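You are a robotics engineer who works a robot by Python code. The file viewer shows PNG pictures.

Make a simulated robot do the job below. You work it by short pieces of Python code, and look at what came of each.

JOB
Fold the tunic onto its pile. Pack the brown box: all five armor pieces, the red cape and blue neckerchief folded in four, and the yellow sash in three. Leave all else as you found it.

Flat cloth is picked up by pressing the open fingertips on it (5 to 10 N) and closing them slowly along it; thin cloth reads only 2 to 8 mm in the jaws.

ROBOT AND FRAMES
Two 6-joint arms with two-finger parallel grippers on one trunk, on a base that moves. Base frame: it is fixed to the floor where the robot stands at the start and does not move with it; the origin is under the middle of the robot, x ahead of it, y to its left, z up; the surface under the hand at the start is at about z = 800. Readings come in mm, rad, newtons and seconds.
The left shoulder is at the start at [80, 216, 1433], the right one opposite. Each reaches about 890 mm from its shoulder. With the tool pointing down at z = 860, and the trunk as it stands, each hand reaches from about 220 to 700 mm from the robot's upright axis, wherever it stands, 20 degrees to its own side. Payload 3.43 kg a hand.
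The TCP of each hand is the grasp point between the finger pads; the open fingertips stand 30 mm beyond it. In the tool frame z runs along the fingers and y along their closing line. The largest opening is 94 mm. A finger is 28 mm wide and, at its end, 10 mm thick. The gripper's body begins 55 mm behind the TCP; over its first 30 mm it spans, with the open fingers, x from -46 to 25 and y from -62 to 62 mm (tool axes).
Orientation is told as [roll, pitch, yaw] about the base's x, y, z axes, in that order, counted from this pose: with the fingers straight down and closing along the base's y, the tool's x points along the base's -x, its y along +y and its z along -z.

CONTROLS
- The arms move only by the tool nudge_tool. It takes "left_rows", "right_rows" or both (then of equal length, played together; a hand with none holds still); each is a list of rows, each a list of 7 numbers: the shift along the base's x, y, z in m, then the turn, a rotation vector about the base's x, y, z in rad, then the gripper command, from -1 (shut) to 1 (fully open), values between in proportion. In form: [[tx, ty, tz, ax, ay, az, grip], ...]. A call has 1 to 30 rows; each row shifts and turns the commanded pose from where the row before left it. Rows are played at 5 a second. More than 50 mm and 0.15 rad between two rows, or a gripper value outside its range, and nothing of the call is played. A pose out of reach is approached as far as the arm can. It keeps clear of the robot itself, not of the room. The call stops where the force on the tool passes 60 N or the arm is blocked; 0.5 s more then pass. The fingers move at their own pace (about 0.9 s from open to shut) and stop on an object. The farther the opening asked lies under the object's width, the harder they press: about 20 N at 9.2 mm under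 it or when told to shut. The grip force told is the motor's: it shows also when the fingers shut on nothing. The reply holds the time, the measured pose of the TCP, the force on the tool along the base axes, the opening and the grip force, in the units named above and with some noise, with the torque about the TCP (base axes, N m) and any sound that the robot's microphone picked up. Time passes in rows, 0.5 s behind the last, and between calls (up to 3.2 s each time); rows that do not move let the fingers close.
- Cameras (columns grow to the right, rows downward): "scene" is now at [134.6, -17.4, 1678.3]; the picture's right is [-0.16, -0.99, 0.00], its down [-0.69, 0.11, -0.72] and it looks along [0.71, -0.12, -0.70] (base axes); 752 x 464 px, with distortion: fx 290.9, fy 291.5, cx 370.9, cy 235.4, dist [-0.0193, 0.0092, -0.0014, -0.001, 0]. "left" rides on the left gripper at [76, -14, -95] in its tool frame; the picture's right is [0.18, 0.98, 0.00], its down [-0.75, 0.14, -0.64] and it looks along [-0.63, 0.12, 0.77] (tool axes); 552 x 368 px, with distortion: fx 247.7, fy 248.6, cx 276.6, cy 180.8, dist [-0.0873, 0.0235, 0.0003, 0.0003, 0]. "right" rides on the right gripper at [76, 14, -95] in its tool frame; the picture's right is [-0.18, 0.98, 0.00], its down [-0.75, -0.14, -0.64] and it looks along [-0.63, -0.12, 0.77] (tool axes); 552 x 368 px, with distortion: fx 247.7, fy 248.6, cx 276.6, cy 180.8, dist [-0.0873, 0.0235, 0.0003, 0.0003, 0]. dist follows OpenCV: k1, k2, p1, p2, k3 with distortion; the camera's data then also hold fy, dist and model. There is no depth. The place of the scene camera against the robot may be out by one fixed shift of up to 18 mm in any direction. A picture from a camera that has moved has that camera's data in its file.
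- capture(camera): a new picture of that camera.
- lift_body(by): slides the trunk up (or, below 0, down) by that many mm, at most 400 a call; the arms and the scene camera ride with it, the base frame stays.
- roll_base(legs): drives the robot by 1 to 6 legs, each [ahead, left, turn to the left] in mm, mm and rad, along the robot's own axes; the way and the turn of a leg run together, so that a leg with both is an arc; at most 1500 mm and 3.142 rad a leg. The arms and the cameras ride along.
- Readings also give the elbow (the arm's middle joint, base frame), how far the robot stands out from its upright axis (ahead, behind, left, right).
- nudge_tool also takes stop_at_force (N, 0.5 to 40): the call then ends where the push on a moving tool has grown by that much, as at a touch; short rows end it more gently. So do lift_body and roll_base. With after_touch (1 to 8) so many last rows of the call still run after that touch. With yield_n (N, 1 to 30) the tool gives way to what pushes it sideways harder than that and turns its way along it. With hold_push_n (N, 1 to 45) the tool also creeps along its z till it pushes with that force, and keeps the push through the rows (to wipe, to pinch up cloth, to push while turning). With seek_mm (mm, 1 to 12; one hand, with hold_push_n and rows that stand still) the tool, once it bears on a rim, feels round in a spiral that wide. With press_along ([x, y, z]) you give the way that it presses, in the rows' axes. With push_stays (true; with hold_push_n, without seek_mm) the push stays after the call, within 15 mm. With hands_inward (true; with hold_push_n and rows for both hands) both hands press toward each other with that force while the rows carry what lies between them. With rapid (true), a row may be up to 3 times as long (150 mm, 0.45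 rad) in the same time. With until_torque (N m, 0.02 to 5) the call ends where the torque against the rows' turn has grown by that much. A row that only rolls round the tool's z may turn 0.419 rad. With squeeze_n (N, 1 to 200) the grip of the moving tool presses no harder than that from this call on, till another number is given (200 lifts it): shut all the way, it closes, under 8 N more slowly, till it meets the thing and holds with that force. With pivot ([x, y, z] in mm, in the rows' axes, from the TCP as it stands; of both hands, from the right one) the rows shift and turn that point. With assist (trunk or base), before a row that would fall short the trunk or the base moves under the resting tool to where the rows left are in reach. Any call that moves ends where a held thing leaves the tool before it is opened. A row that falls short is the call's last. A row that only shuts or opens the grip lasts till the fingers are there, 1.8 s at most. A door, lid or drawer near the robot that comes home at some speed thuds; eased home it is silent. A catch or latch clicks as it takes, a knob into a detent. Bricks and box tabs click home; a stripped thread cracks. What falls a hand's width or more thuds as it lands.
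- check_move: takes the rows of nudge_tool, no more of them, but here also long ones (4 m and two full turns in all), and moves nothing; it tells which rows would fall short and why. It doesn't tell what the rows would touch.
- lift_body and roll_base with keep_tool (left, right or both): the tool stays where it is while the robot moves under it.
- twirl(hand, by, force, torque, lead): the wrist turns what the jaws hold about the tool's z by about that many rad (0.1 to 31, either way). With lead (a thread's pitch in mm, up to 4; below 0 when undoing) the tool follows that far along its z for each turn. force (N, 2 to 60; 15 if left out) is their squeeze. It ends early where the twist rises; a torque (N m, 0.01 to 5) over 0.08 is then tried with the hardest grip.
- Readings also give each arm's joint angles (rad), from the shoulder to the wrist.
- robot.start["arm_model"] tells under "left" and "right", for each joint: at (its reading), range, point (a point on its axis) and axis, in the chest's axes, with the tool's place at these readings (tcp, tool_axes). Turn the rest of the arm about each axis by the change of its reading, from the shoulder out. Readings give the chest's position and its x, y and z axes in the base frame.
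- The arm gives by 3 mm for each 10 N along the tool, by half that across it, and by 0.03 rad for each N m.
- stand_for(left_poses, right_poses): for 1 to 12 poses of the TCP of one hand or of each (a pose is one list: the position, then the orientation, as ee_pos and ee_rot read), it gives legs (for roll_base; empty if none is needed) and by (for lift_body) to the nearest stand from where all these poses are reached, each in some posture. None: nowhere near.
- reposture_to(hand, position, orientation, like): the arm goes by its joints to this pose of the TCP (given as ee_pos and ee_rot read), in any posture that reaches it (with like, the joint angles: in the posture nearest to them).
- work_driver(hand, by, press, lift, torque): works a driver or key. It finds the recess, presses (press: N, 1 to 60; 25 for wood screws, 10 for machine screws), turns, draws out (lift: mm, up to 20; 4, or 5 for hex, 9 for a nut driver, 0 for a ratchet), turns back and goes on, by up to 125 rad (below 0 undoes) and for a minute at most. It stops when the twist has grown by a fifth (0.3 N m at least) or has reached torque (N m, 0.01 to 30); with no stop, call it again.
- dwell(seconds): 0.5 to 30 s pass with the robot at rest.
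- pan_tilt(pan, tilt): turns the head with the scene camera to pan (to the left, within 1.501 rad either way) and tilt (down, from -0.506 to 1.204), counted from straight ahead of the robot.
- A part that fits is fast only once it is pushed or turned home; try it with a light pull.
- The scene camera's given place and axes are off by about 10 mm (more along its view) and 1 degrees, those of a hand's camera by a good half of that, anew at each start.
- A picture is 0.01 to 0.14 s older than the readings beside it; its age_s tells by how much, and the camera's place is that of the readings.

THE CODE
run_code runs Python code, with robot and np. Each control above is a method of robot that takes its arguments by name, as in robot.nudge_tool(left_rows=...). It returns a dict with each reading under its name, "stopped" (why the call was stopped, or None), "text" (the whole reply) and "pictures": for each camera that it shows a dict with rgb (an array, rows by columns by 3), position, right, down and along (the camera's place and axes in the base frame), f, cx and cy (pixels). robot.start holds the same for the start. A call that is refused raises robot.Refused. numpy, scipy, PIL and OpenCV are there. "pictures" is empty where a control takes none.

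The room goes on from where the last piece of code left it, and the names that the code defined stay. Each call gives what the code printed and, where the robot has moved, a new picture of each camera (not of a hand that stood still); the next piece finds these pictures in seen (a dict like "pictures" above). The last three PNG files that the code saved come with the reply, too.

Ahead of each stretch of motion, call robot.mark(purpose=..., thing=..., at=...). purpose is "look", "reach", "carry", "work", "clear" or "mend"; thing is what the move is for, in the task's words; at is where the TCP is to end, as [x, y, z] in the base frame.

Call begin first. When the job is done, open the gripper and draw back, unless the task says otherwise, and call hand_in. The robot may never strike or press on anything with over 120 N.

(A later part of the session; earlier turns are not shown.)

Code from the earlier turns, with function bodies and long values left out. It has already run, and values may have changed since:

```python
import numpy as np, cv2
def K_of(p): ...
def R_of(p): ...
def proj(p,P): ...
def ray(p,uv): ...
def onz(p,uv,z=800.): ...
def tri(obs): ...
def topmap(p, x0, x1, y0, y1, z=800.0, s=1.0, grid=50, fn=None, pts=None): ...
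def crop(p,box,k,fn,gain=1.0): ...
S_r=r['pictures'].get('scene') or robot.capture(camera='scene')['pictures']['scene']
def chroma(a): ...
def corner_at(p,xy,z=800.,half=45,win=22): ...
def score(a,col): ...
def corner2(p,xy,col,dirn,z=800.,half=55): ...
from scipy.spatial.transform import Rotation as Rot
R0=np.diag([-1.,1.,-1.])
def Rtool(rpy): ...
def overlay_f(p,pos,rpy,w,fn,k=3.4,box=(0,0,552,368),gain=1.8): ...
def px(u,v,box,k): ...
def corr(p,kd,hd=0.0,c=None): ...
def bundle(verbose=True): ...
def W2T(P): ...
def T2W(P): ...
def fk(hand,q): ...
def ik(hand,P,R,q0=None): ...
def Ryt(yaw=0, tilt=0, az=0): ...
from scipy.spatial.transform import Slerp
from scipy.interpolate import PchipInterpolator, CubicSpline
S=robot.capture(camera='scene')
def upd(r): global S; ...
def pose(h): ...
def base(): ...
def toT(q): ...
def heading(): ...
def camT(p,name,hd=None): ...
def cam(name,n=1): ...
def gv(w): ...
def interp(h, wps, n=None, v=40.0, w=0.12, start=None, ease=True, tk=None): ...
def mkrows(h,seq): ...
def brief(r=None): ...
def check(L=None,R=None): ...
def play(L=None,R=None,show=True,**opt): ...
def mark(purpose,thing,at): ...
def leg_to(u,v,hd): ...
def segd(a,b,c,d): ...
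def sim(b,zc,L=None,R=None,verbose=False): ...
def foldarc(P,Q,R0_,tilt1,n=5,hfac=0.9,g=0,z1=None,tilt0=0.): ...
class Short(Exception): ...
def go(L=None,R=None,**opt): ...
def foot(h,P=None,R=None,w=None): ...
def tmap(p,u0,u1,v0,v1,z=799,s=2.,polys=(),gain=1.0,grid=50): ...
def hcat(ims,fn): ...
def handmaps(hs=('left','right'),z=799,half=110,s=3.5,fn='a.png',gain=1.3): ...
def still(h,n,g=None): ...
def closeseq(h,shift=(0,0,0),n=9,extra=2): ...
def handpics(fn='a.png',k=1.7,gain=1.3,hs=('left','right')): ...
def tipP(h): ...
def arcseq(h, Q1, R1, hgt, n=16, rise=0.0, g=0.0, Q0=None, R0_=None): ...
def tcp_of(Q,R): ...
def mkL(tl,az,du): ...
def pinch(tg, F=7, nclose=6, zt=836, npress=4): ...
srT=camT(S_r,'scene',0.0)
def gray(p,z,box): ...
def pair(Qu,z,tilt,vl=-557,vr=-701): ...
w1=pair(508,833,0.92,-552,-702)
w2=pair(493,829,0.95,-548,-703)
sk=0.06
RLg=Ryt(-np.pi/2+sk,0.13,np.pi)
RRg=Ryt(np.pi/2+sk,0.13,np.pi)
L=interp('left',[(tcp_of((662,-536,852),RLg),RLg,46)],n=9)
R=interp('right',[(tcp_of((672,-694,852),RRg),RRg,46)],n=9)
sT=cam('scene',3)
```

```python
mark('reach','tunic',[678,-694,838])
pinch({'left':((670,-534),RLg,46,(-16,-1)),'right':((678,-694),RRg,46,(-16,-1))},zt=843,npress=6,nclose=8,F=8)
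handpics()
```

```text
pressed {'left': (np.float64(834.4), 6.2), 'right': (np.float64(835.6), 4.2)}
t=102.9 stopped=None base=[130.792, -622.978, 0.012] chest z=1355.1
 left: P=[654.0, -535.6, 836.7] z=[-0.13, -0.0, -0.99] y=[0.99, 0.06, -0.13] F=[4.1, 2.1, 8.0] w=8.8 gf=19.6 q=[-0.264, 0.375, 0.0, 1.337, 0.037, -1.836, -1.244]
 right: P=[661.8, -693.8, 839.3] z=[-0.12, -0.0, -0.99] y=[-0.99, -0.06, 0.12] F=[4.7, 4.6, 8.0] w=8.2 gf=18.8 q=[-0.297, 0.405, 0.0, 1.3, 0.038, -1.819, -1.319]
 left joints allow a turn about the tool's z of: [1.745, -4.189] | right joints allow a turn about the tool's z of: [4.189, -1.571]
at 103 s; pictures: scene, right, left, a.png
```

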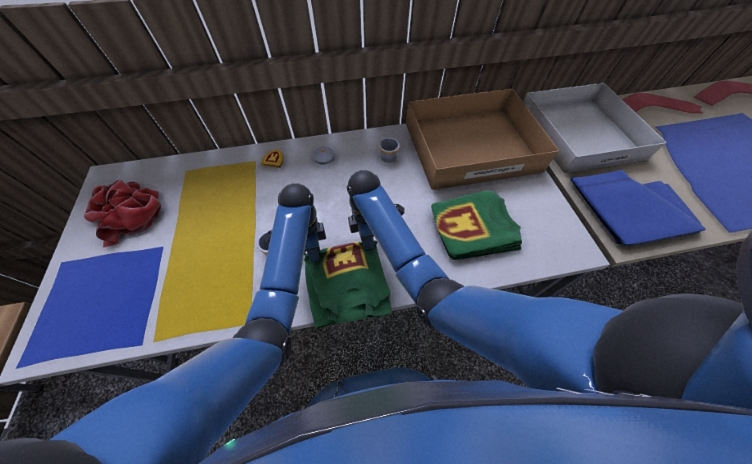

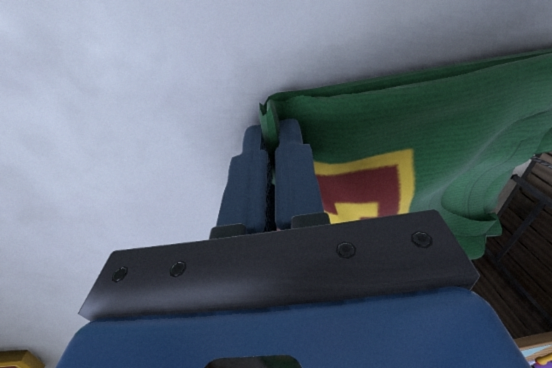

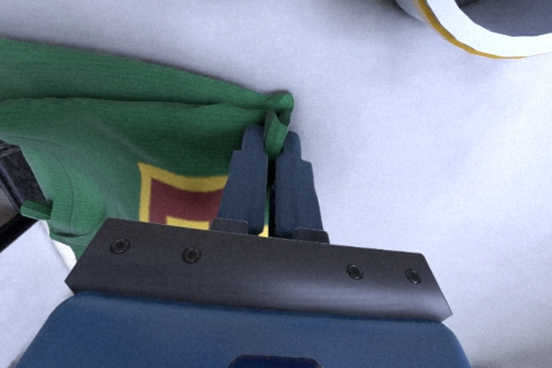

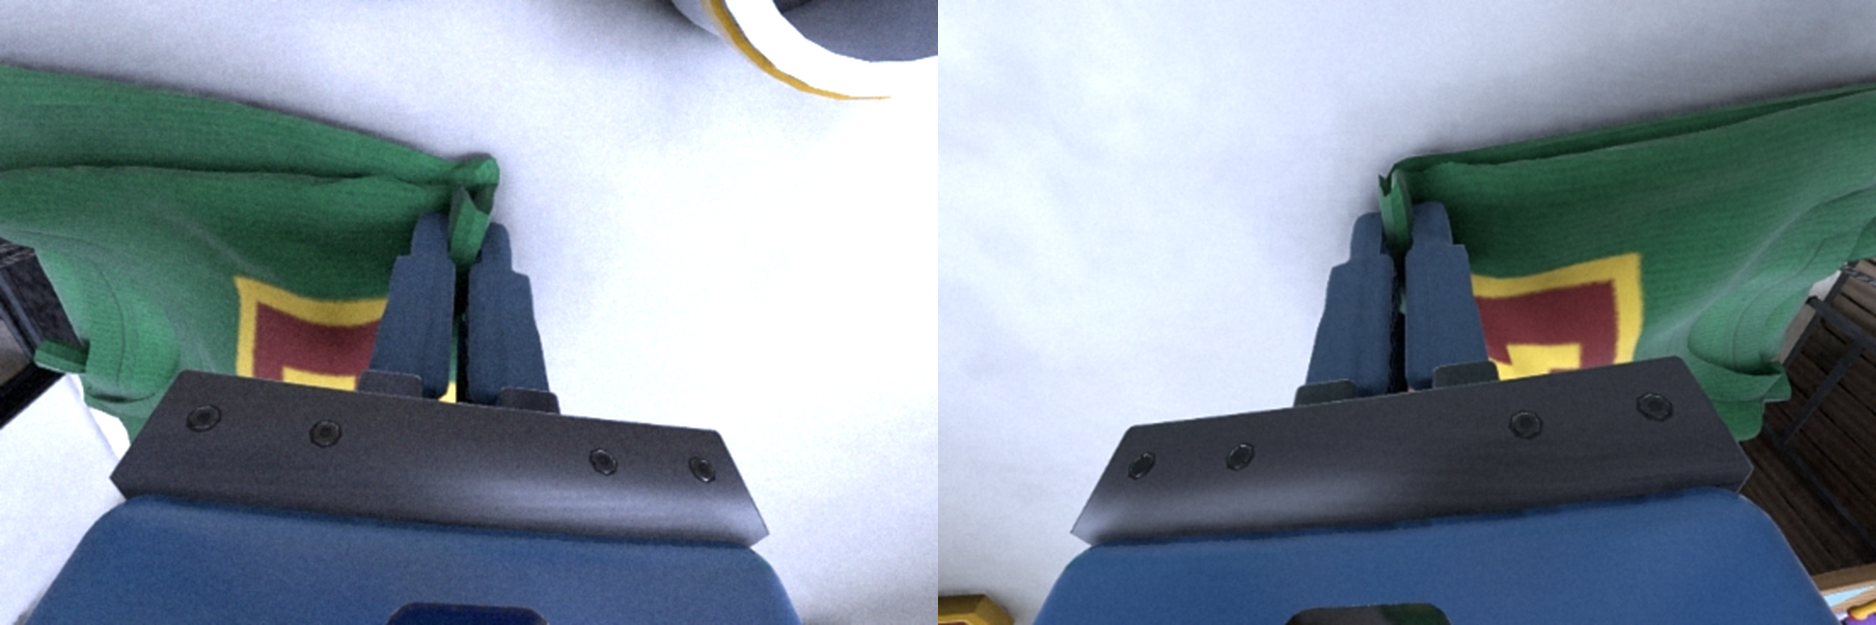

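```python
def rel_to(bA,bB,P,R):
    # pose that, held while the base goes from bA to bB, becomes (P,R)
    Ra=Rot.from_euler('z',bA[2]).as_matrix(); Rb=Rot.from_euler('z',bB[2]).as_matrix()
    P=np.array(P,float); Pl=Rb.T@(P-np.r_[bB[0],bB[1],0]); return Ra@Pl+np.r_[bA[0],bA[1],0], Ra@Rb.T@R
def show_sim(o):
    o=np.array(o,float); 
    if o.shape[1]==9: print('err',o[:,0].max(),o[:,4].max(),'elbow',o[:,1].min(),o[:,1].max(),o[:,5].min(),o[:,5].max(),'j5',o[:,2].min(),o[:,6].min(),'col',o[:,3].min(),o[:,7].min(),'gap',o[:,8].min())
    else: print('err',o[:,0].max(),'elbow',o[:,1].min(),o[:,1].max(),'j5',o[:,2].min(),'col',o[:,3].min())
bB=(130,-1170,np.radians(30)); zc=1470
d=np.radians
lay=[(-1165,1078,.30,.42,165),(-1112,1036,.24,.36,168),(-1040,972,.14,.28,174),(-980,905,.05,.2,180),(-945,856,0,.16,182)]
def laywp(k):
    v,z,tl,tr,yr=lay[k]
    a=Ryt(sk,tl,d(-35)); b_=Ryt(d(yr),tr,d(80))
    return (tcp_of((587,v,z),a),a,0),(tcp_of((745,v+8,z),b_),b_,0)
W=[laywp(k) for k in range(len(lay))]
Ls=interp('left',[w[0] for w in W[1:]],start=W[0][0],n=14); Rs=interp('right',[w[1] for w in W[1:]],start=W[0][1],n=14)
show_sim(sim(bB,zc,[W[0][0]]+Ls,[W[0][1]]+Rs))
bA=base()
eL=rel_to(bA,bB,*W[0][0][:2]); eR=rel_to(bA,bB,*W[0][1][:2]); print(np.round(eL[0]),np.round(eR[0]))
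def two_hand(wps,n):
    # wps: (pinch centre, line yaw, RL, RR); keeps the spacing
    pass
up=zc-1355
def rigid(c,ang,half=79.5):
    e=np.array([-np.sin(ang),np.cos(ang),0]); return np.array(c)+half*e,np.array(c)-half*e
cE=((eL[0]+22*eL[1][:,2])+(eR[0]+22*eR[1][:,2]))/2; vE=(eL[0]+22*eL[1][:,2])-(eR[0]+22*eR[1][:,2]); aE=np.arctan2(-vE[0],vE[1]); print(cE,np.degrees(aE))
def liftseq(c0,a0,RL0,RR0,n=22):
    s=np.ones(n); s[0]=.5; s[-1]=.4; s[-2]=.75; s=np.clip(np.cumsum(s)/s.sum(),0,1)
    C=PchipInterpolator([0,.33,1],np.array([c0,(c0[0]-50,c0[1]-5,1066),cE]))(s); f=PchipInterpolator([0,.3,1],[0,0.02,1])(s); ft=PchipInterpolator([0,.33,1],[0,0.75,1])(s)
    L=[];R=[]
    for i in range(n):
        a=a0+(aE-a0)*f[i]; ql,qr=rigid(C[i],a); o=[]
        for q,R0_,R1_ in ((ql,RL0,eL[1]),(qr,RR0,eR[1])):
            Rz=lambda x:Rot.from_euler('z',x).as_matrix()
            Rr=Slerp([0,1],Rot.from_matrix([R0_,Rz(-(aE-a0))@R1_]))([min(1,ft[i])]).as_matrix()[0]
            Rr=Rz(a-a0)@Rr; o.append((tcp_of(q,Rr),Rr,0))
        L.append(o[0]);R.append(o[1])
    return L,R
c0=(tipP('left')+tipP('right'))/2+[0,0,up]; v0=tipP('left')-tipP('right'); a0=np.arctan2(-v0[0],v0[1]); print(c0,np.degrees(a0),np.linalg.norm(v0))
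L,R=liftseq(c0,a0,pose('left')[1],pose('right')[1])
o=sim(bA,zc,L,R); show_sim(o); print([(float(x[0]),float(x[4]),x[-1]) for x in o])
```

```text
err 0.0 0.0 elbow 1.04 1.69 0.54 1.87 j5 -1.84 -1.99 col 205.0 330.0 gap 123.0
[ 529. -836. 1099.] [ 668. -920. 1098.]
[ 602.5698907  -877.54113095 1078.        ] 63.58612615343875
[ 655.1919947  -614.74002026  931.16678795] 2.8855690316542932 158.28008665102638
err 52.0 0.0 elbow 1.4 1.97 1.41 2.16 j5 -2.01 -1.99 col 205.0 244.0 gap 129.0
[(0.0, 0.0, 160), (0.0, 0.0, 163), (12.0, 0.0, 164), (27.4, 0.0, 166), (39.5, 0.0, 168), (47.7, 0.0, 169), (51.8, 0.0, 169), (52.0, 0.0, 170), (51.0, 0.0, 170), (49.1, 0.0, 170), (46.0, 0.0, 171), (41.8, 0.0, 171), (36.6, 0.0, 172), (30.4, 0.0, 172), (23.2, 0.0, 173), (15.4, 0.0, 173), (7.1, 0.0, 174), (0.0, 0.0, 174), (0.0, 0.0, 174), (0.0, 0.0, 157), (0.0, 0.0, 139), (0.0, 0.0, 129)]
at 103 s; pictures: none, as the robot has not moved
```

```python
def decomp(R):
    z=R[:,2]; tl=np.arccos(np.clip(-z[2],-1,1)); az=np.arctan2(z[1],z[0]); ax=np.array([np.sin(az),-np.cos(az),0.])
    M=Rot.from_rotvec(-ax*tl).as_matrix()@R@R0.T
    return np.arctan2(M[1,0],M[0,0]),tl*np.array([np.cos(az),np.sin(az)])
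def compose(yaw,tv): return Ryt(yaw,np.linalg.norm(tv),np.arctan2(tv[1],tv[0]))
def liftseq(n=24):
    c0=(tipP('left')+tipP('right'))/2+[0,0,zc-S['chest position'][2]]
    s=np.ones(n); s[0]=.5; s[-1]=.4; s[-2]=.75; s=np.clip(np.cumsum(s)/s.sum(),0,1)
    C=PchipInterpolator([0,.33,1],np.array([c0,(c0[0]-35,c0[1]-5,1062),cE]))(s); f=PchipInterpolator([0,.3,1],[0,0.02,1])(s)
    out=[]
    for h,Re,mid,sg in (('left',eL[1],(0.36,-0.16),0),('right',eR[1],(0.34,0.18),1)):
        y0,t0=decomp(pose(h)[1]); y1,t1=decomp(Re); y1=y0+(y1-y0+np.pi)%(2*np.pi)-np.pi
        TV=PchipInterpolator([0,.3,1],np.array([t0,mid,t1]))(s); seq=[]
        for i in range(n):
            q=rigid(C[i],a0+(aE-a0)*f[i],79.2)[sg]; Rr=compose(y0+(y1-y0)*f[i],TV[i]); seq.append((tcp_of(q,Rr),Rr,0))
        out.append(seq)
    return out
L,R=liftseq(); o=sim(bA,zc,L,R); show_sim(o)
assert np.array(o)[:,[0,4]].max()<1
mark('carry','tunic',tcp_of((745,-937,856),Ryt(0)))
r=upd(robot.lift_body(by=zc-S['chest position'][2]))
L,R=liftseq(); go(L,R)
handpics()
crop(cam('scene',2),(300,100,620,400),3.4,'b.png',1.4)
```

```text
err 0.0 0.0 elbow 1.44 2.18 1.41 2.13 j5 -1.87 -1.99 col 205.0 247.0 gap 129.0
t=110.4 stopped=None base=[130.792, -622.978, 0.012] chest z=1469.9
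 left: P=[528.5, -835.7, 1099.8] z=[0.13, -0.26, -0.96] y=[0.45, 0.87, -0.18] F=[1.2, 1.7, -1.8] w=7.8 gf=17.9 q=[-0.913, 0.429, 0.0, 1.712, 0.059, -1.852, 0.475]
 right: P=[667.3, -920.5, 1098.9] z=[0.26, 0.32, -0.91] y=[-0.65, -0.65, -0.41] F=[0.4, 2.8, 1.4] w=7.5 gf=16.9 q=[0.351, 0.304, 0.0, 1.874, 0.436, -1.993, -2.491]
 left joints allow a turn about the tool's z of: [3.491, -2.443] | right joints allow a turn about the tool's z of: [5.411, -0.524]
at 112 s; pictures: scene, right, left, a.png, b.png
```

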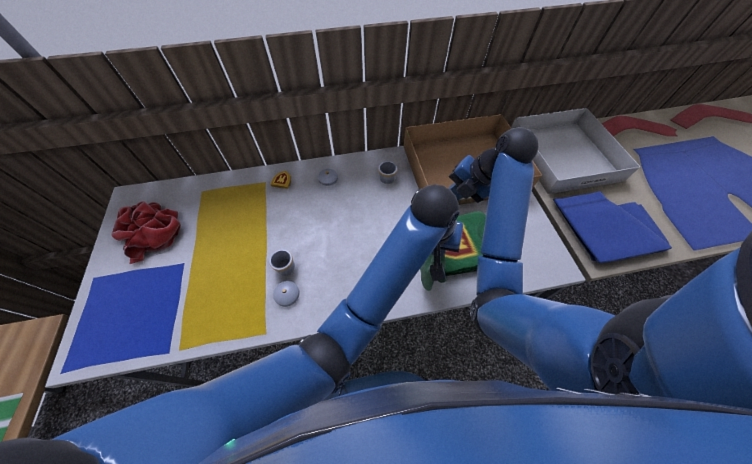

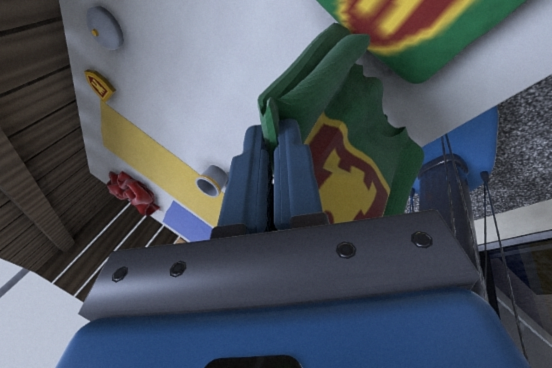

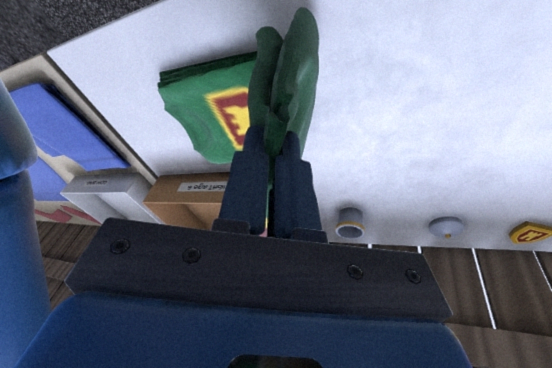

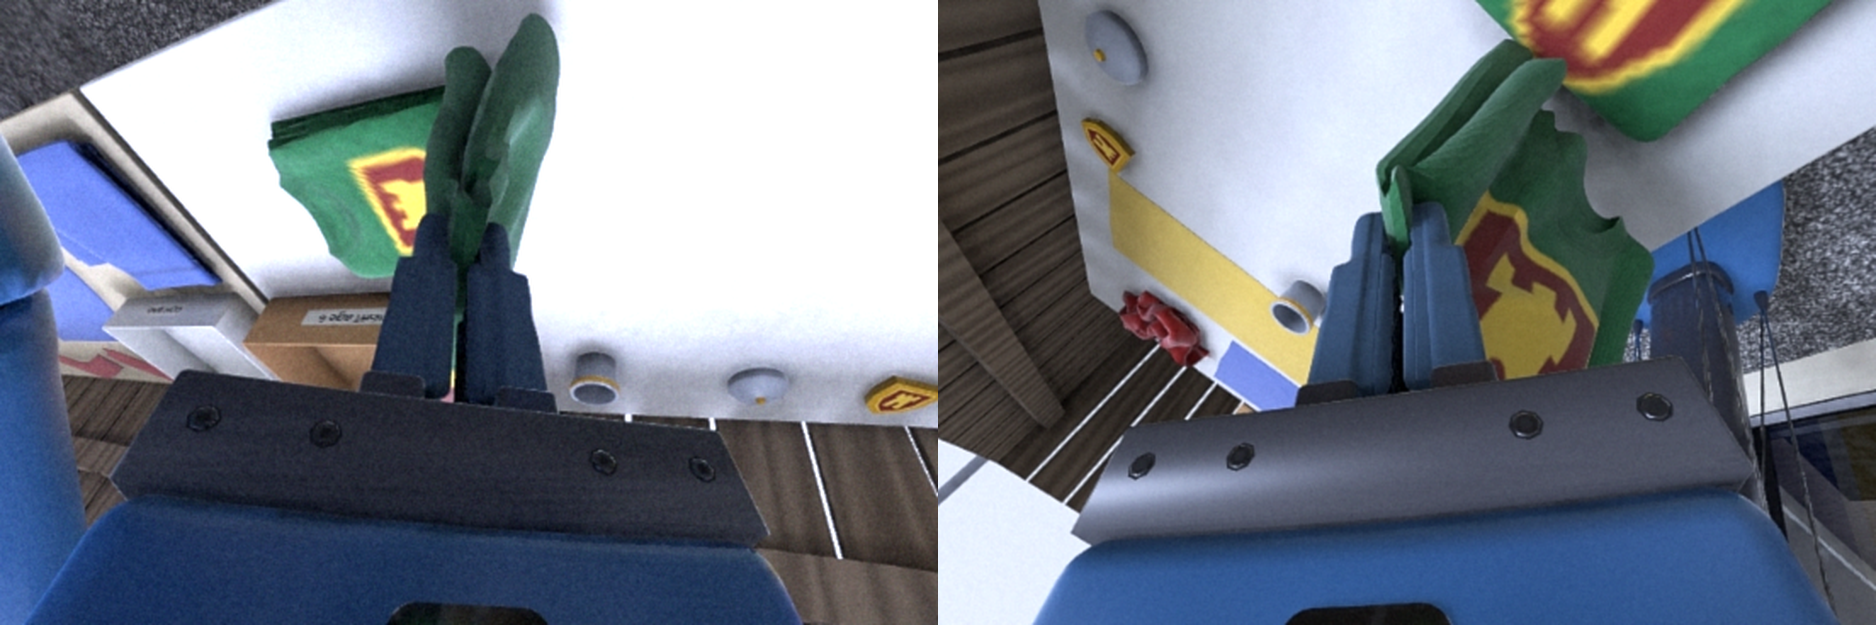

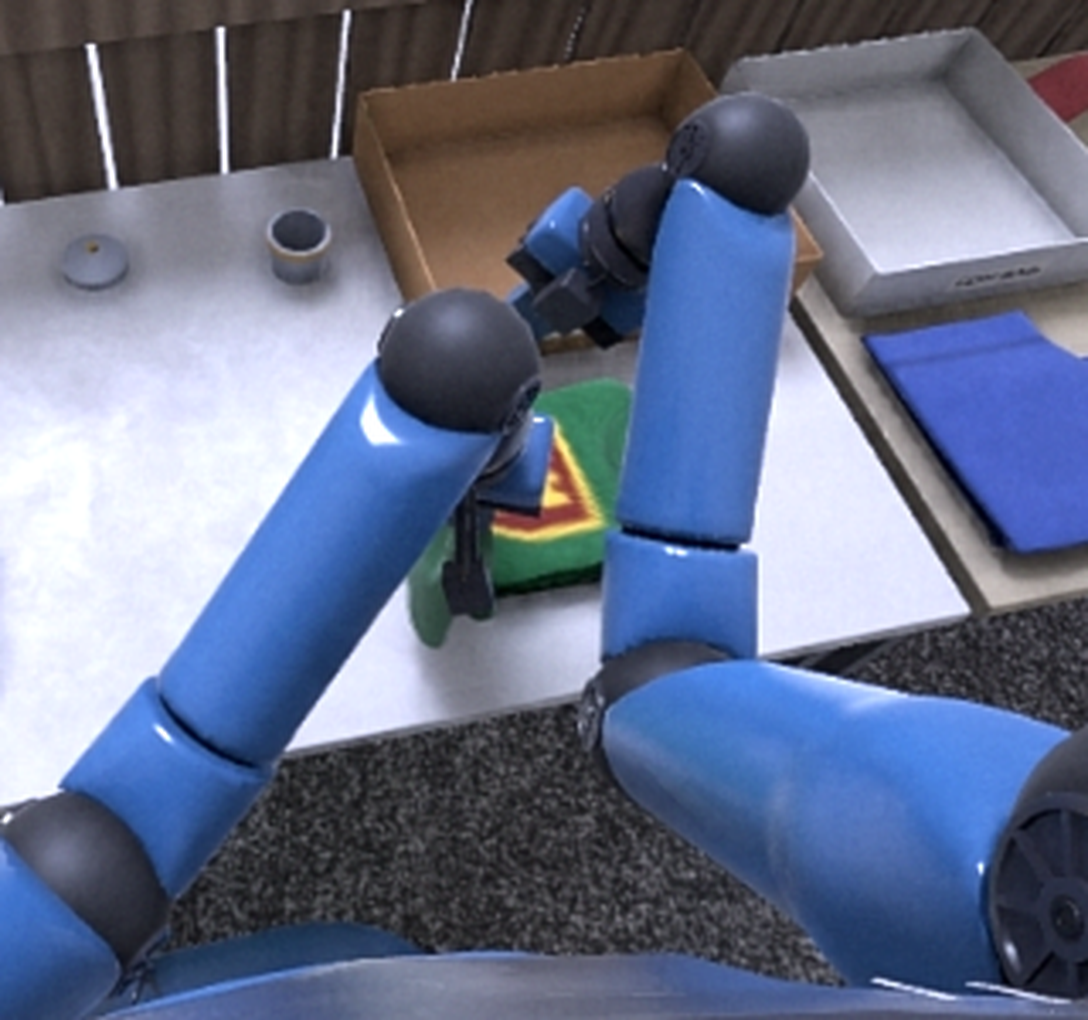

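```python
print(np.round(onz(srT,[(1590/2.5,555/2.5),(1590/2.5,665/2.5),(1680/2.5,570/2.5)],0)))
pr=cam('right',3); print(np.round(onz(pr,[(500,222),(548,208),(500,245),(548,238)],0)))
crop(pr,(400,90,552,330),5,'a.png',1.8); crop(S_r,(560,60,752,290),5,'b.png',1.4)
```

```text
[[ -635. -3771.     0.]
 [ -633. -2921.     0.]
 [ -931. -3847.    -0.]]
[[-697. -545.    0.]
 [-684. -765.    0.]
 [-901. -448.    0.]
 [-920. -672.    0.]]
at 112 s; pictures: a.png, b.png
```

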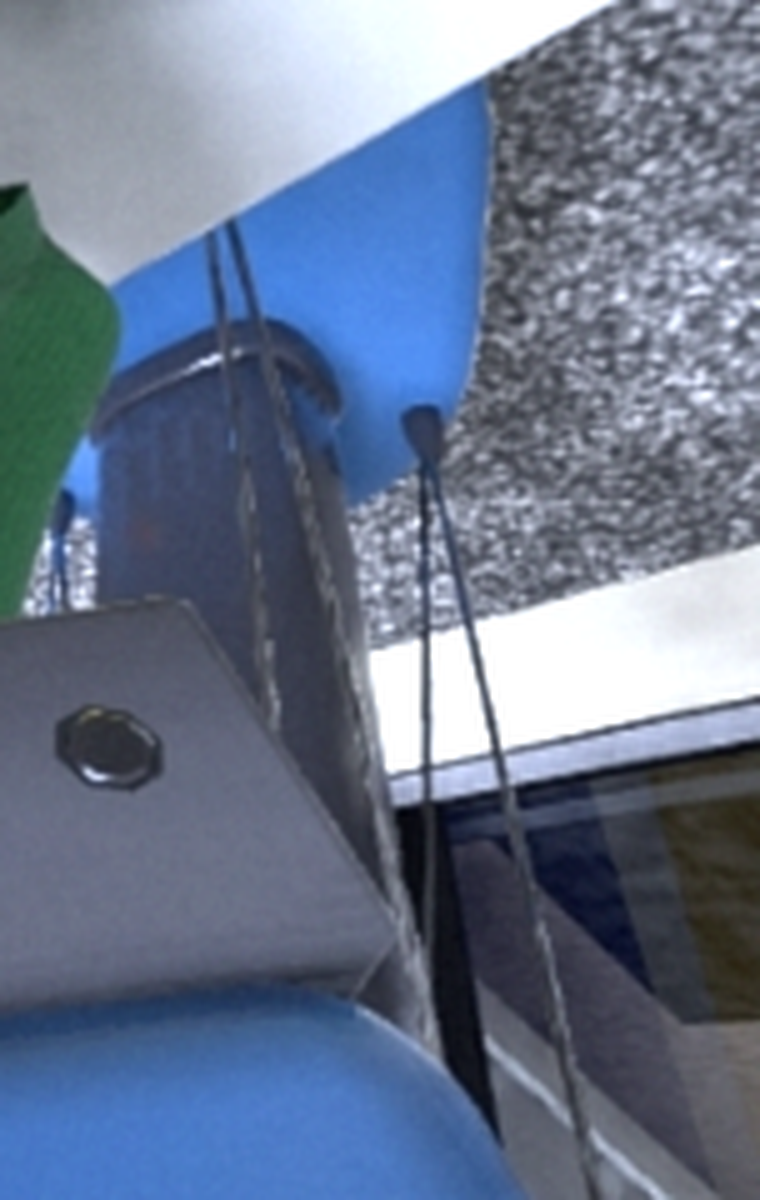

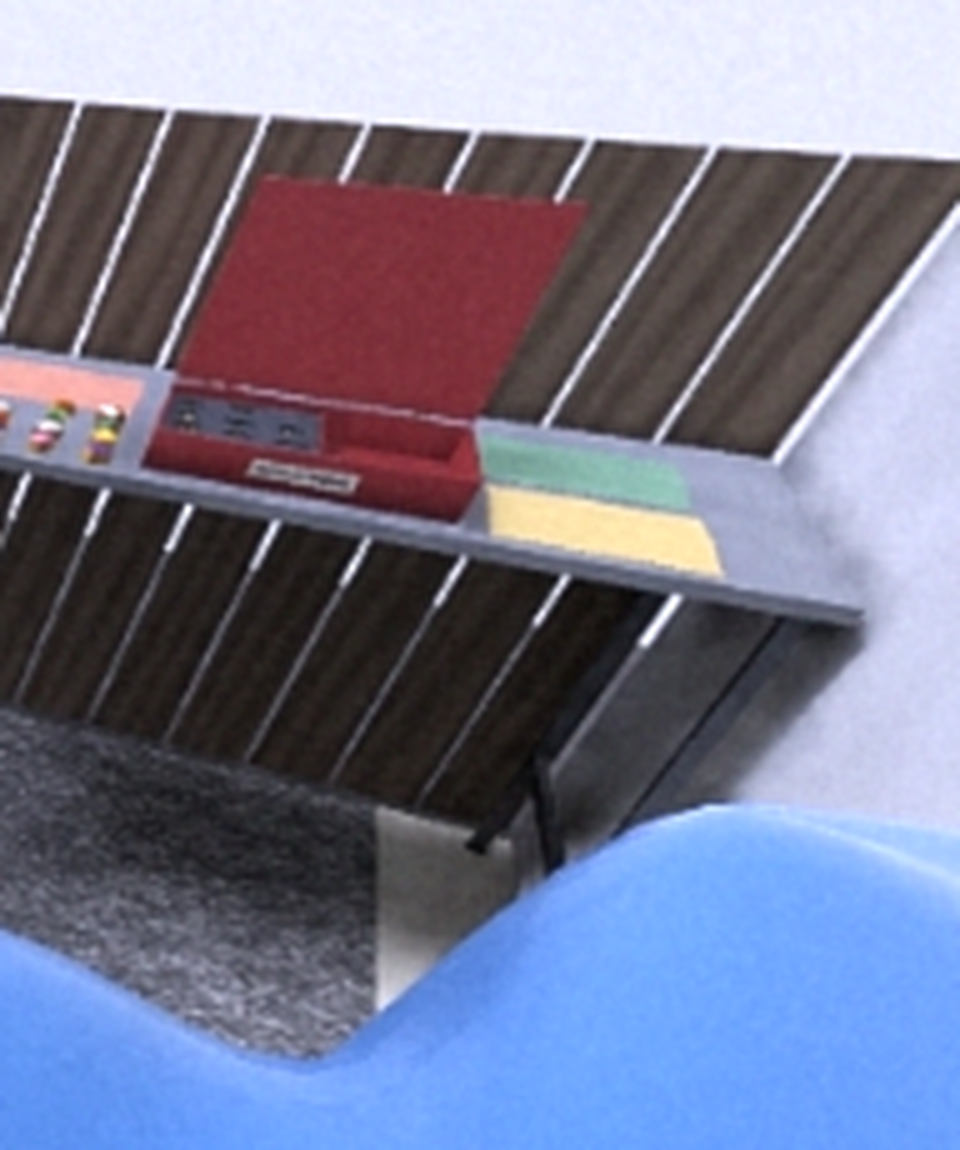

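```python
mark('carry','tunic',tcp_of((745,-937,856),Ryt(0)))
r=upd(robot.roll_base(legs=[leg_to(*bB)])); brief(r)
print(np.round(tipP('left')),np.round(tipP('right')))
r=upd(robot.pan_tilt(pan=-0.4,tilt=1.05))
handpics()
sT=cam('scene',2); tmap(sT,450,900,-1300,-800,z=834,s=1.8,gain=1.3).save('b.png')
```

```text
t=116.2 stopped=None base=[127.063, -1166.279, 0.508] chest z=1469.9
 left: P=[576.1, -1160.6, 1099.8] z=[0.24, -0.16, -0.96] y=[-0.02, 0.98, -0.17] F=[0.4, 0.7, -0.9] w=7.5 gf=18.0 q=[-0.915, 0.431, 0.0, 1.71, 0.059, -1.85, 0.475]
 right: P=[738.2, -1167.5, 1098.6] z=[0.07, 0.4, -0.91] y=[-0.26, -0.88, -0.41] F=[-0.2, 2.6, 2.1] w=7.5 gf=17.5 q=[0.351, 0.304, 0.0, 1.874, 0.436, -1.993, -2.489]
[  581. -1164.  1079.] [  740. -1159.  1079.]
at 118 s; pictures: scene, right, left, a.png, b.png
```

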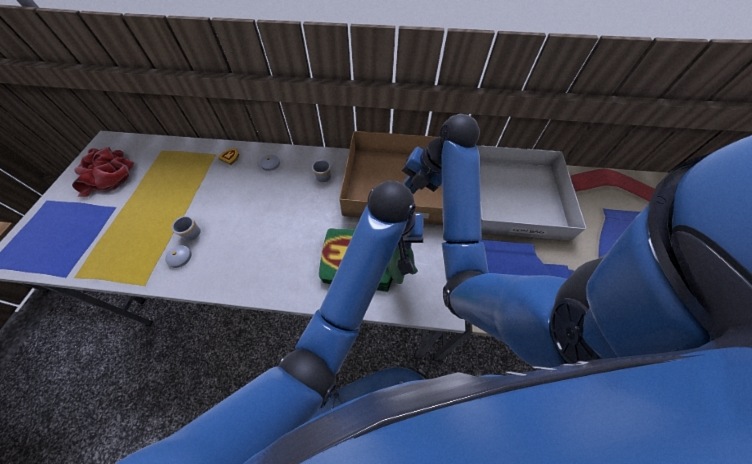

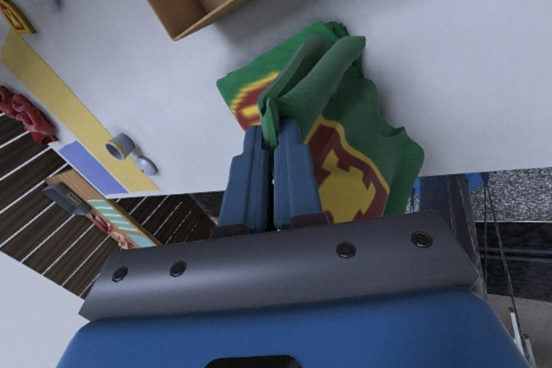

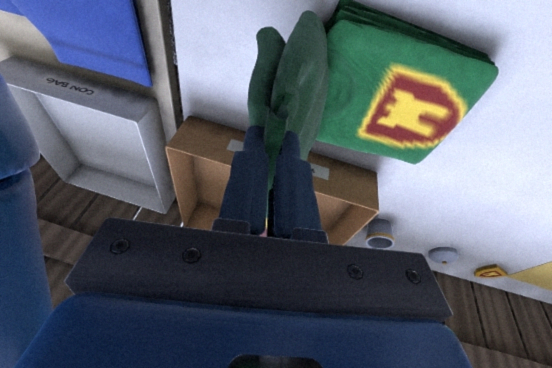

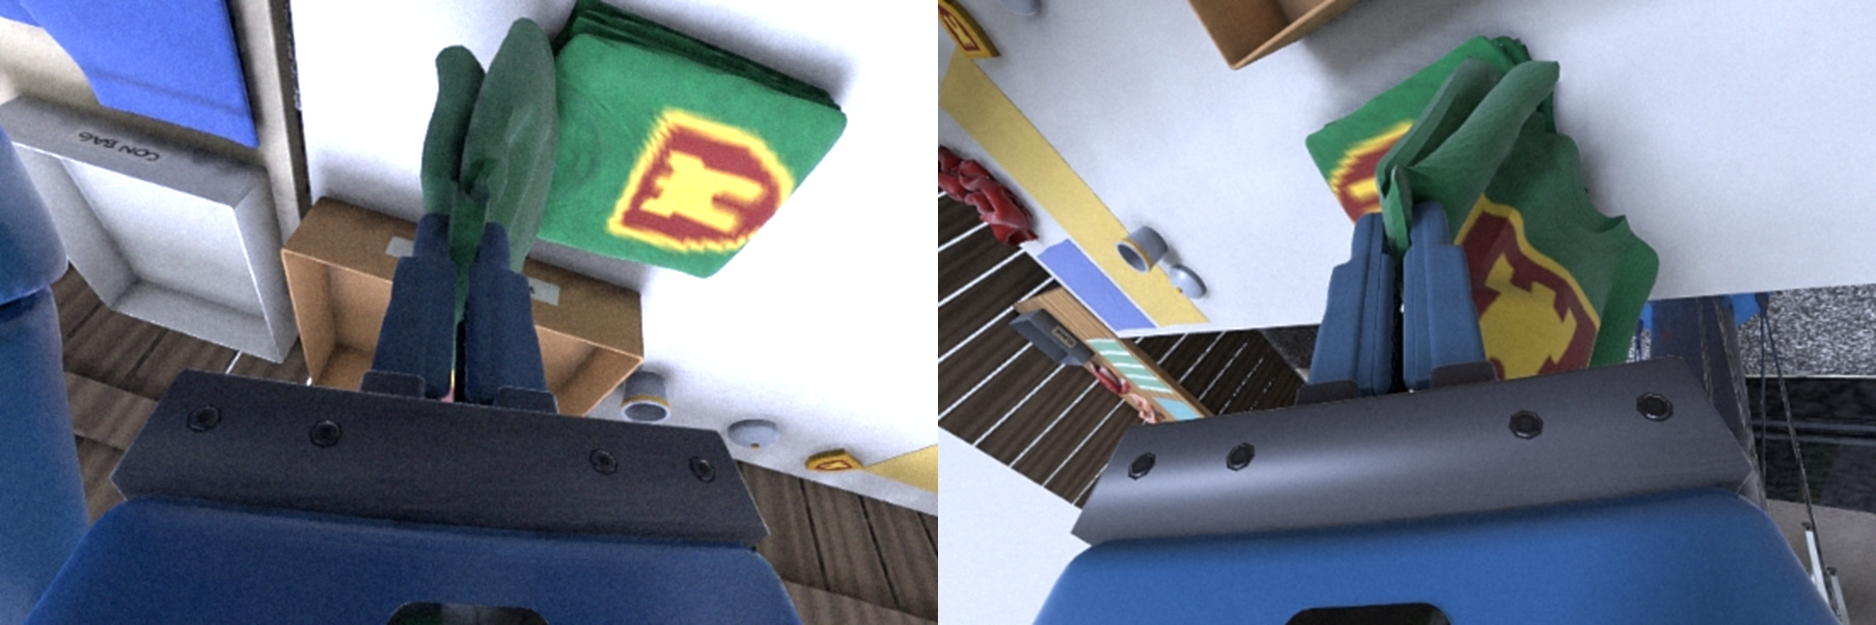

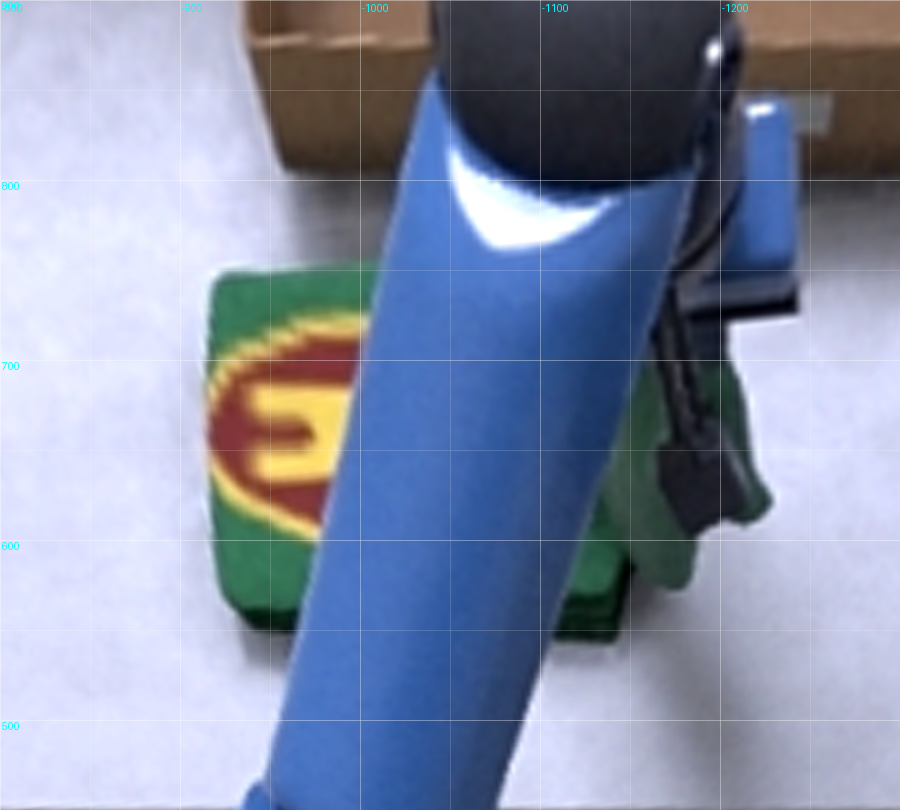

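```python
pl=cam('left',2); pr=cam('right',2)
ol=[[568,-907],[755,-907],[768,-1125],[572,-1128],[568,-907]]
hcat([tmap(pl,500,880,-1250,-850,z=834,s=2,polys=[ol]),tmap(pr,500,880,-1250,-850,z=834,s=2,polys=[ol])],'a.png')
```

```text
at 118 s; pictures: a.png
```

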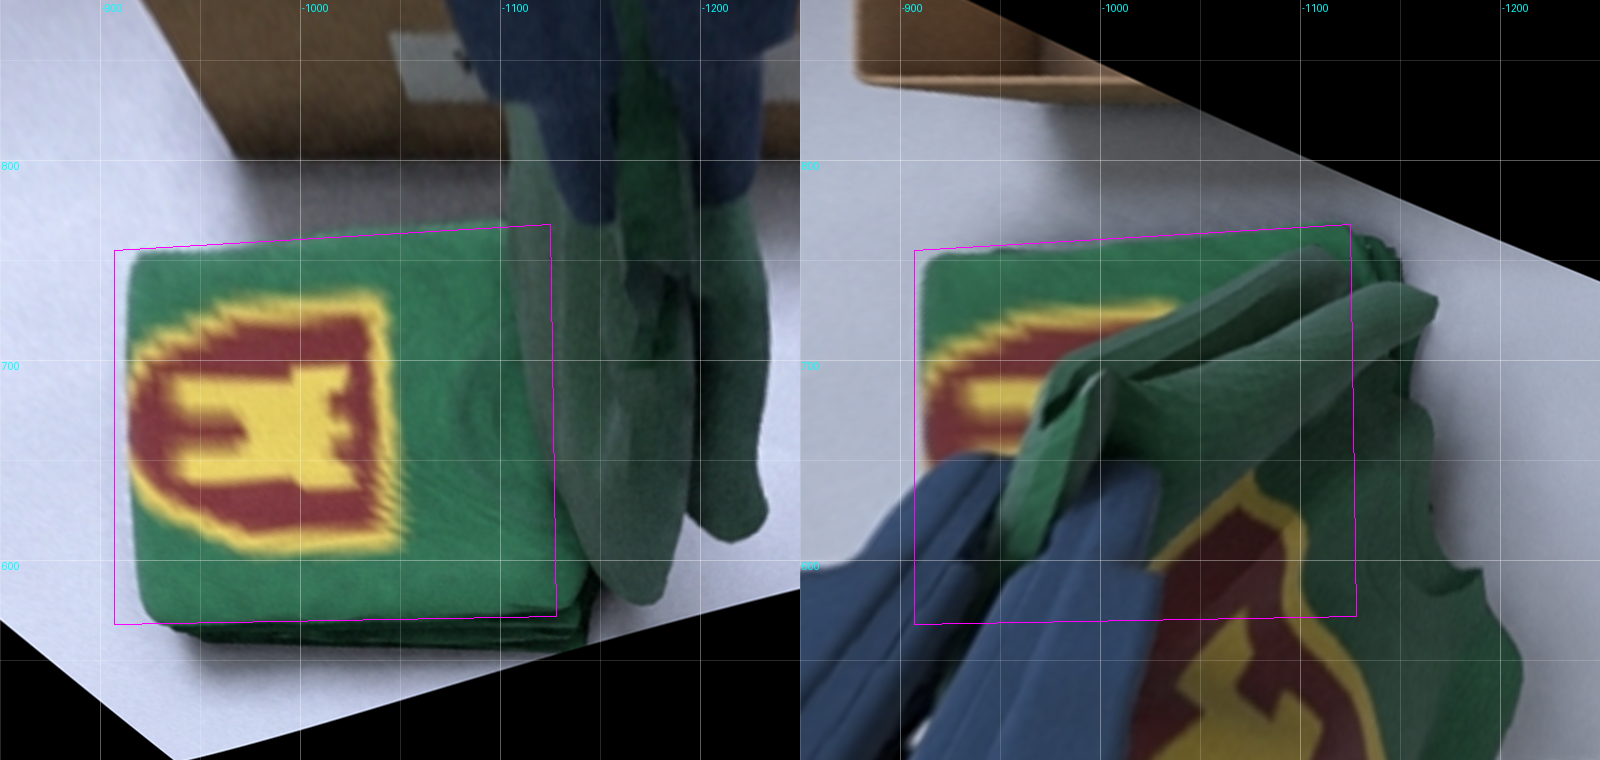

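```python
lay=[(-1165,1078,.30,.42,165),(-1115,1036,.24,.36,168),(-1043,972,.14,.28,174),(-984,906,.05,.22,180),(-950,858,0,.2,182)]
def laywp(k):
    v,z,tl,tr,yr=lay[k]
    a=Ryt(sk,tl,d(-35)); b_=Ryt(d(yr),tr,d(80))
    return (tcp_of((586,v,z),a),a,0),(tcp_of((744,v+8,z),b_),b_,0)
W=[laywp(k) for k in range(1,len(lay))]
L=interp('left',[w[0] for w in W],n=16); R=interp('right',[w[1] for w in W],n=16)
show_sim(sim(base(),1470,L,R))
mark('carry','tunic',R[-1][0])
go(L,R)
handpics()
sT=cam('scene',2); tmap(sT,450,900,-1300,-800,z=848,s=1.8,gain=1.3).save('b.png')
```

```text
err 0.0 0.0 elbow 1.05 1.7 0.64 1.85 j5 -1.85 -1.98 col 207.0 331.0 gap 124.0
t=121.1 stopped=None base=[127.069, -1166.379, 0.508] chest z=1470.1
 left: P=[585.6, -951.7, 882.9] z=[0.0, -0.0, -1.0] y=[-0.06, 1.0, -0.0] F=[1.4, -1.7, 3.8] w=7.8 gf=17.1 q=[-0.529, 0.419, 0.0, 1.058, 0.003, -1.477, 0.079]
 right: P=[742.9, -946.7, 882.9] z=[0.04, 0.19, -0.98] y=[0.04, -0.98, -0.19] F=[1.0, 3.3, 6.1] w=7.8 gf=17.7 q=[-0.143, 0.66, 0.0, 0.632, 0.145, -1.15, -2.573]
 left joints allow a turn about the tool's z of: [2.967, -2.793] | right joints allow a turn about the tool's z of: [5.585, -0.349]
at 122 s; pictures: scene, right, left, a.png, b.png
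```

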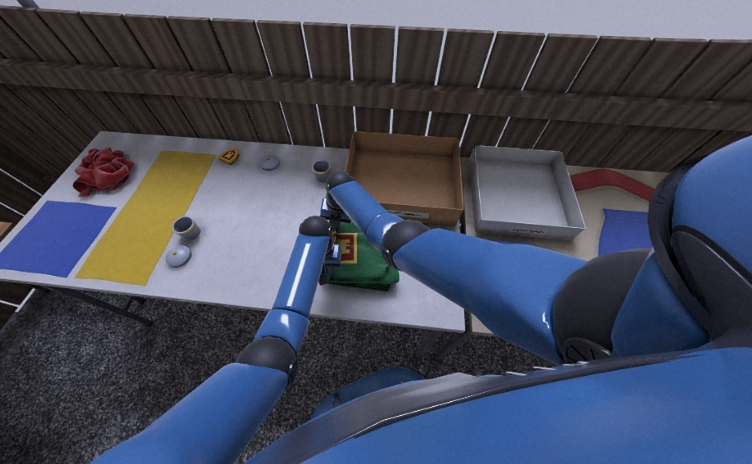

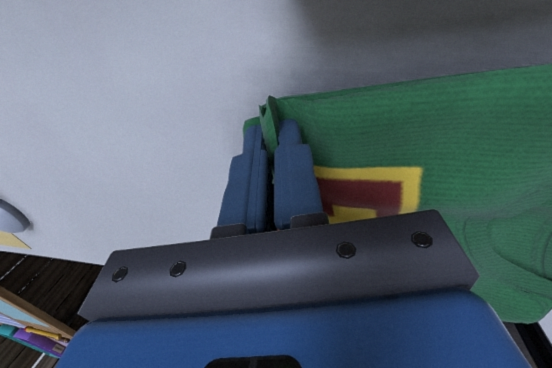

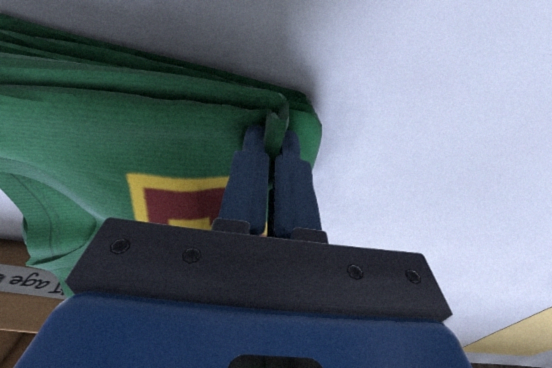

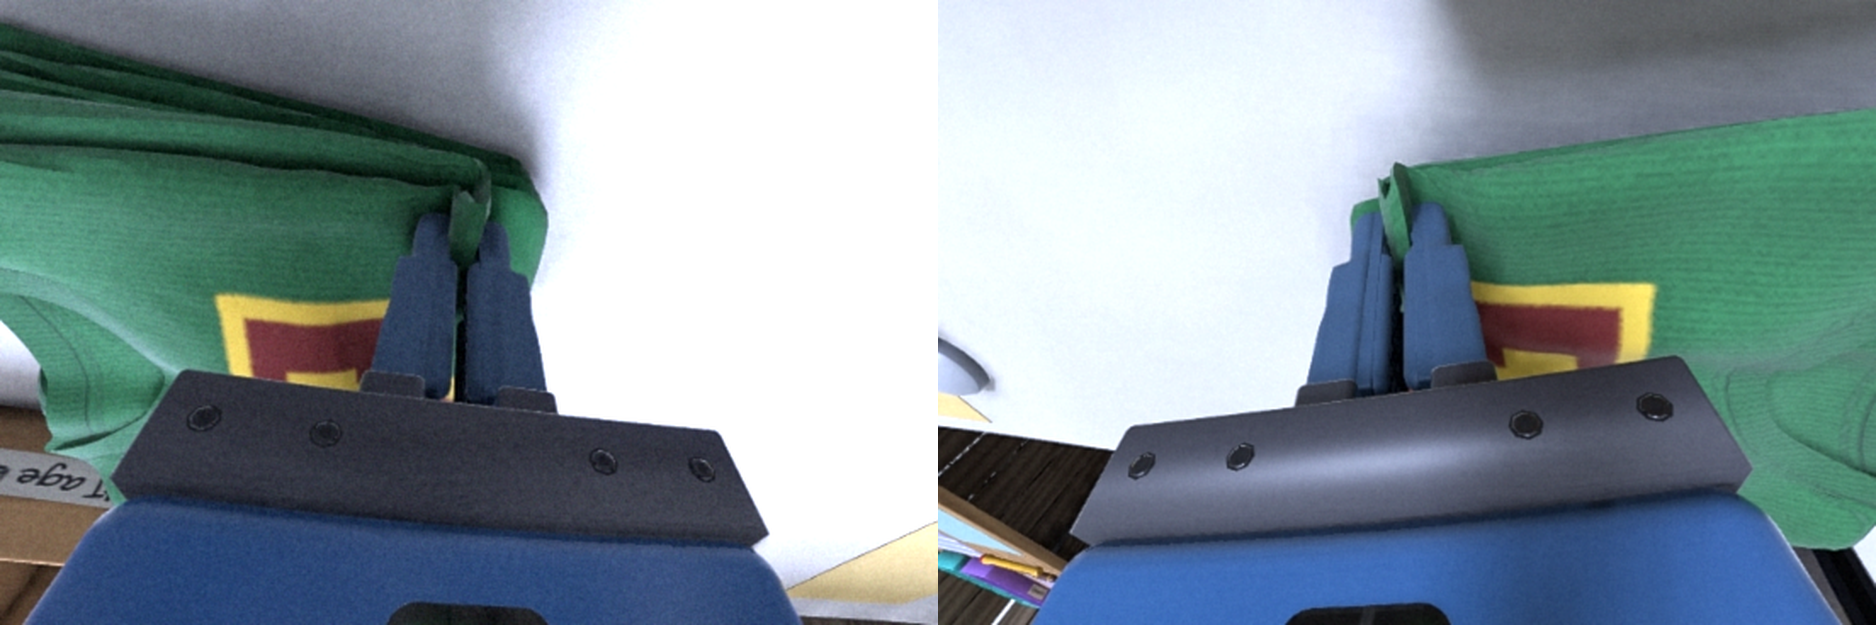

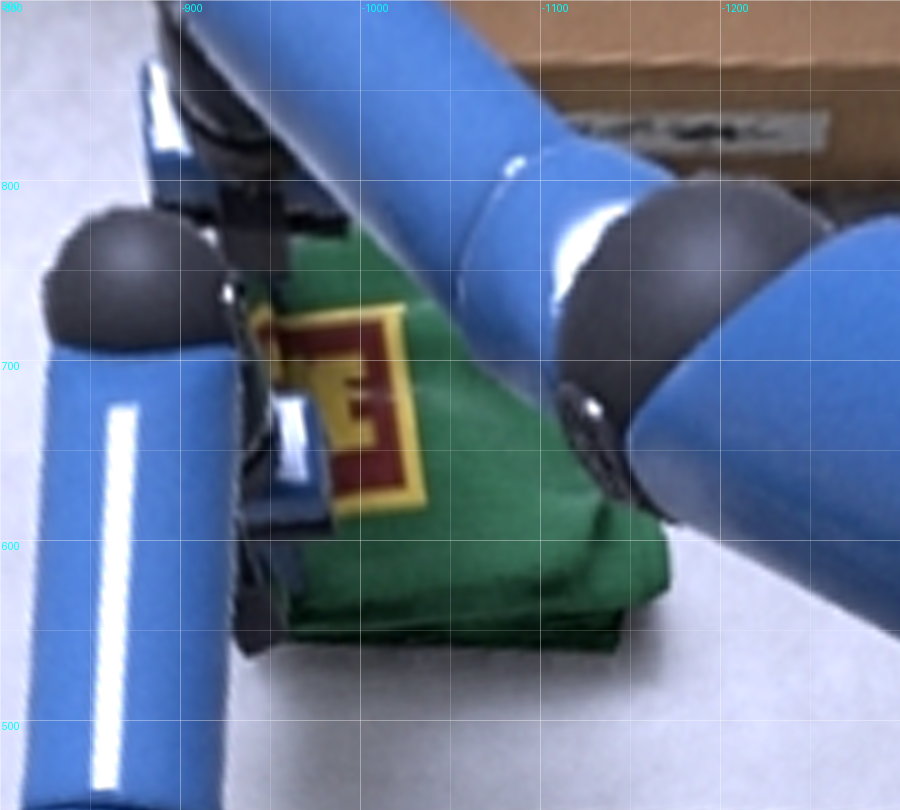

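```python
out=[]
for h in ('left','right'):
    P,Rx=pose(h)
    seq=[((0,4,2),0),((0,10,2),0),((0,11,2),0),((0,14,2),18),((0,20,2),30),((0,27,2),44),((0,29,4),46),((0,28,16),46),((0,26,36),46),((0,24,56),46),((0,22,68),46)]
    if h=='right': seq=[((o[0]-0.15*max(o[1]-10,0),o[1],o[2]),g) for o,g in seq]
    out.append([(P+np.array(o),Rx,g) for o,g in seq])
mark('clear','tunic',out[1][-1][0])
go(*out)
handpics()
sT=cam('scene',2); tmap(sT,450,900,-1300,-800,z=855,s=1.8,gain=1.3).save('b.png')
```

```text
t=124.9 stopped=None base=[127.163, -1166.273, 0.51] chest z=1469.9
 left: P=[586.7, -928.4, 948.1] z=[-0.0, 0.0, -1.0] y=[-0.06, 1.0, 0.0] F=[-1.7, 1.7, -1.7] w=45.6 gf=0.0 q=[-0.487, 0.398, 0.0, 1.299, -0.002, -1.696, 0.035]
 right: P=[741.0, -924.7, 947.7] z=[0.04, 0.2, -0.98] y=[0.04, -0.98, -0.2] F=[3.1, 3.4, 0.7] w=45.6 gf=0.2 q=[-0.175, 0.614, 0.0, 0.925, 0.134, -1.386, -2.508]
 left joints allow a turn about the tool's z of: [2.967, -2.967] | right joints allow a turn about the tool's z of: [5.411, -0.349]
at 125 s; pictures: scene, right, left, a.png, b.png
```

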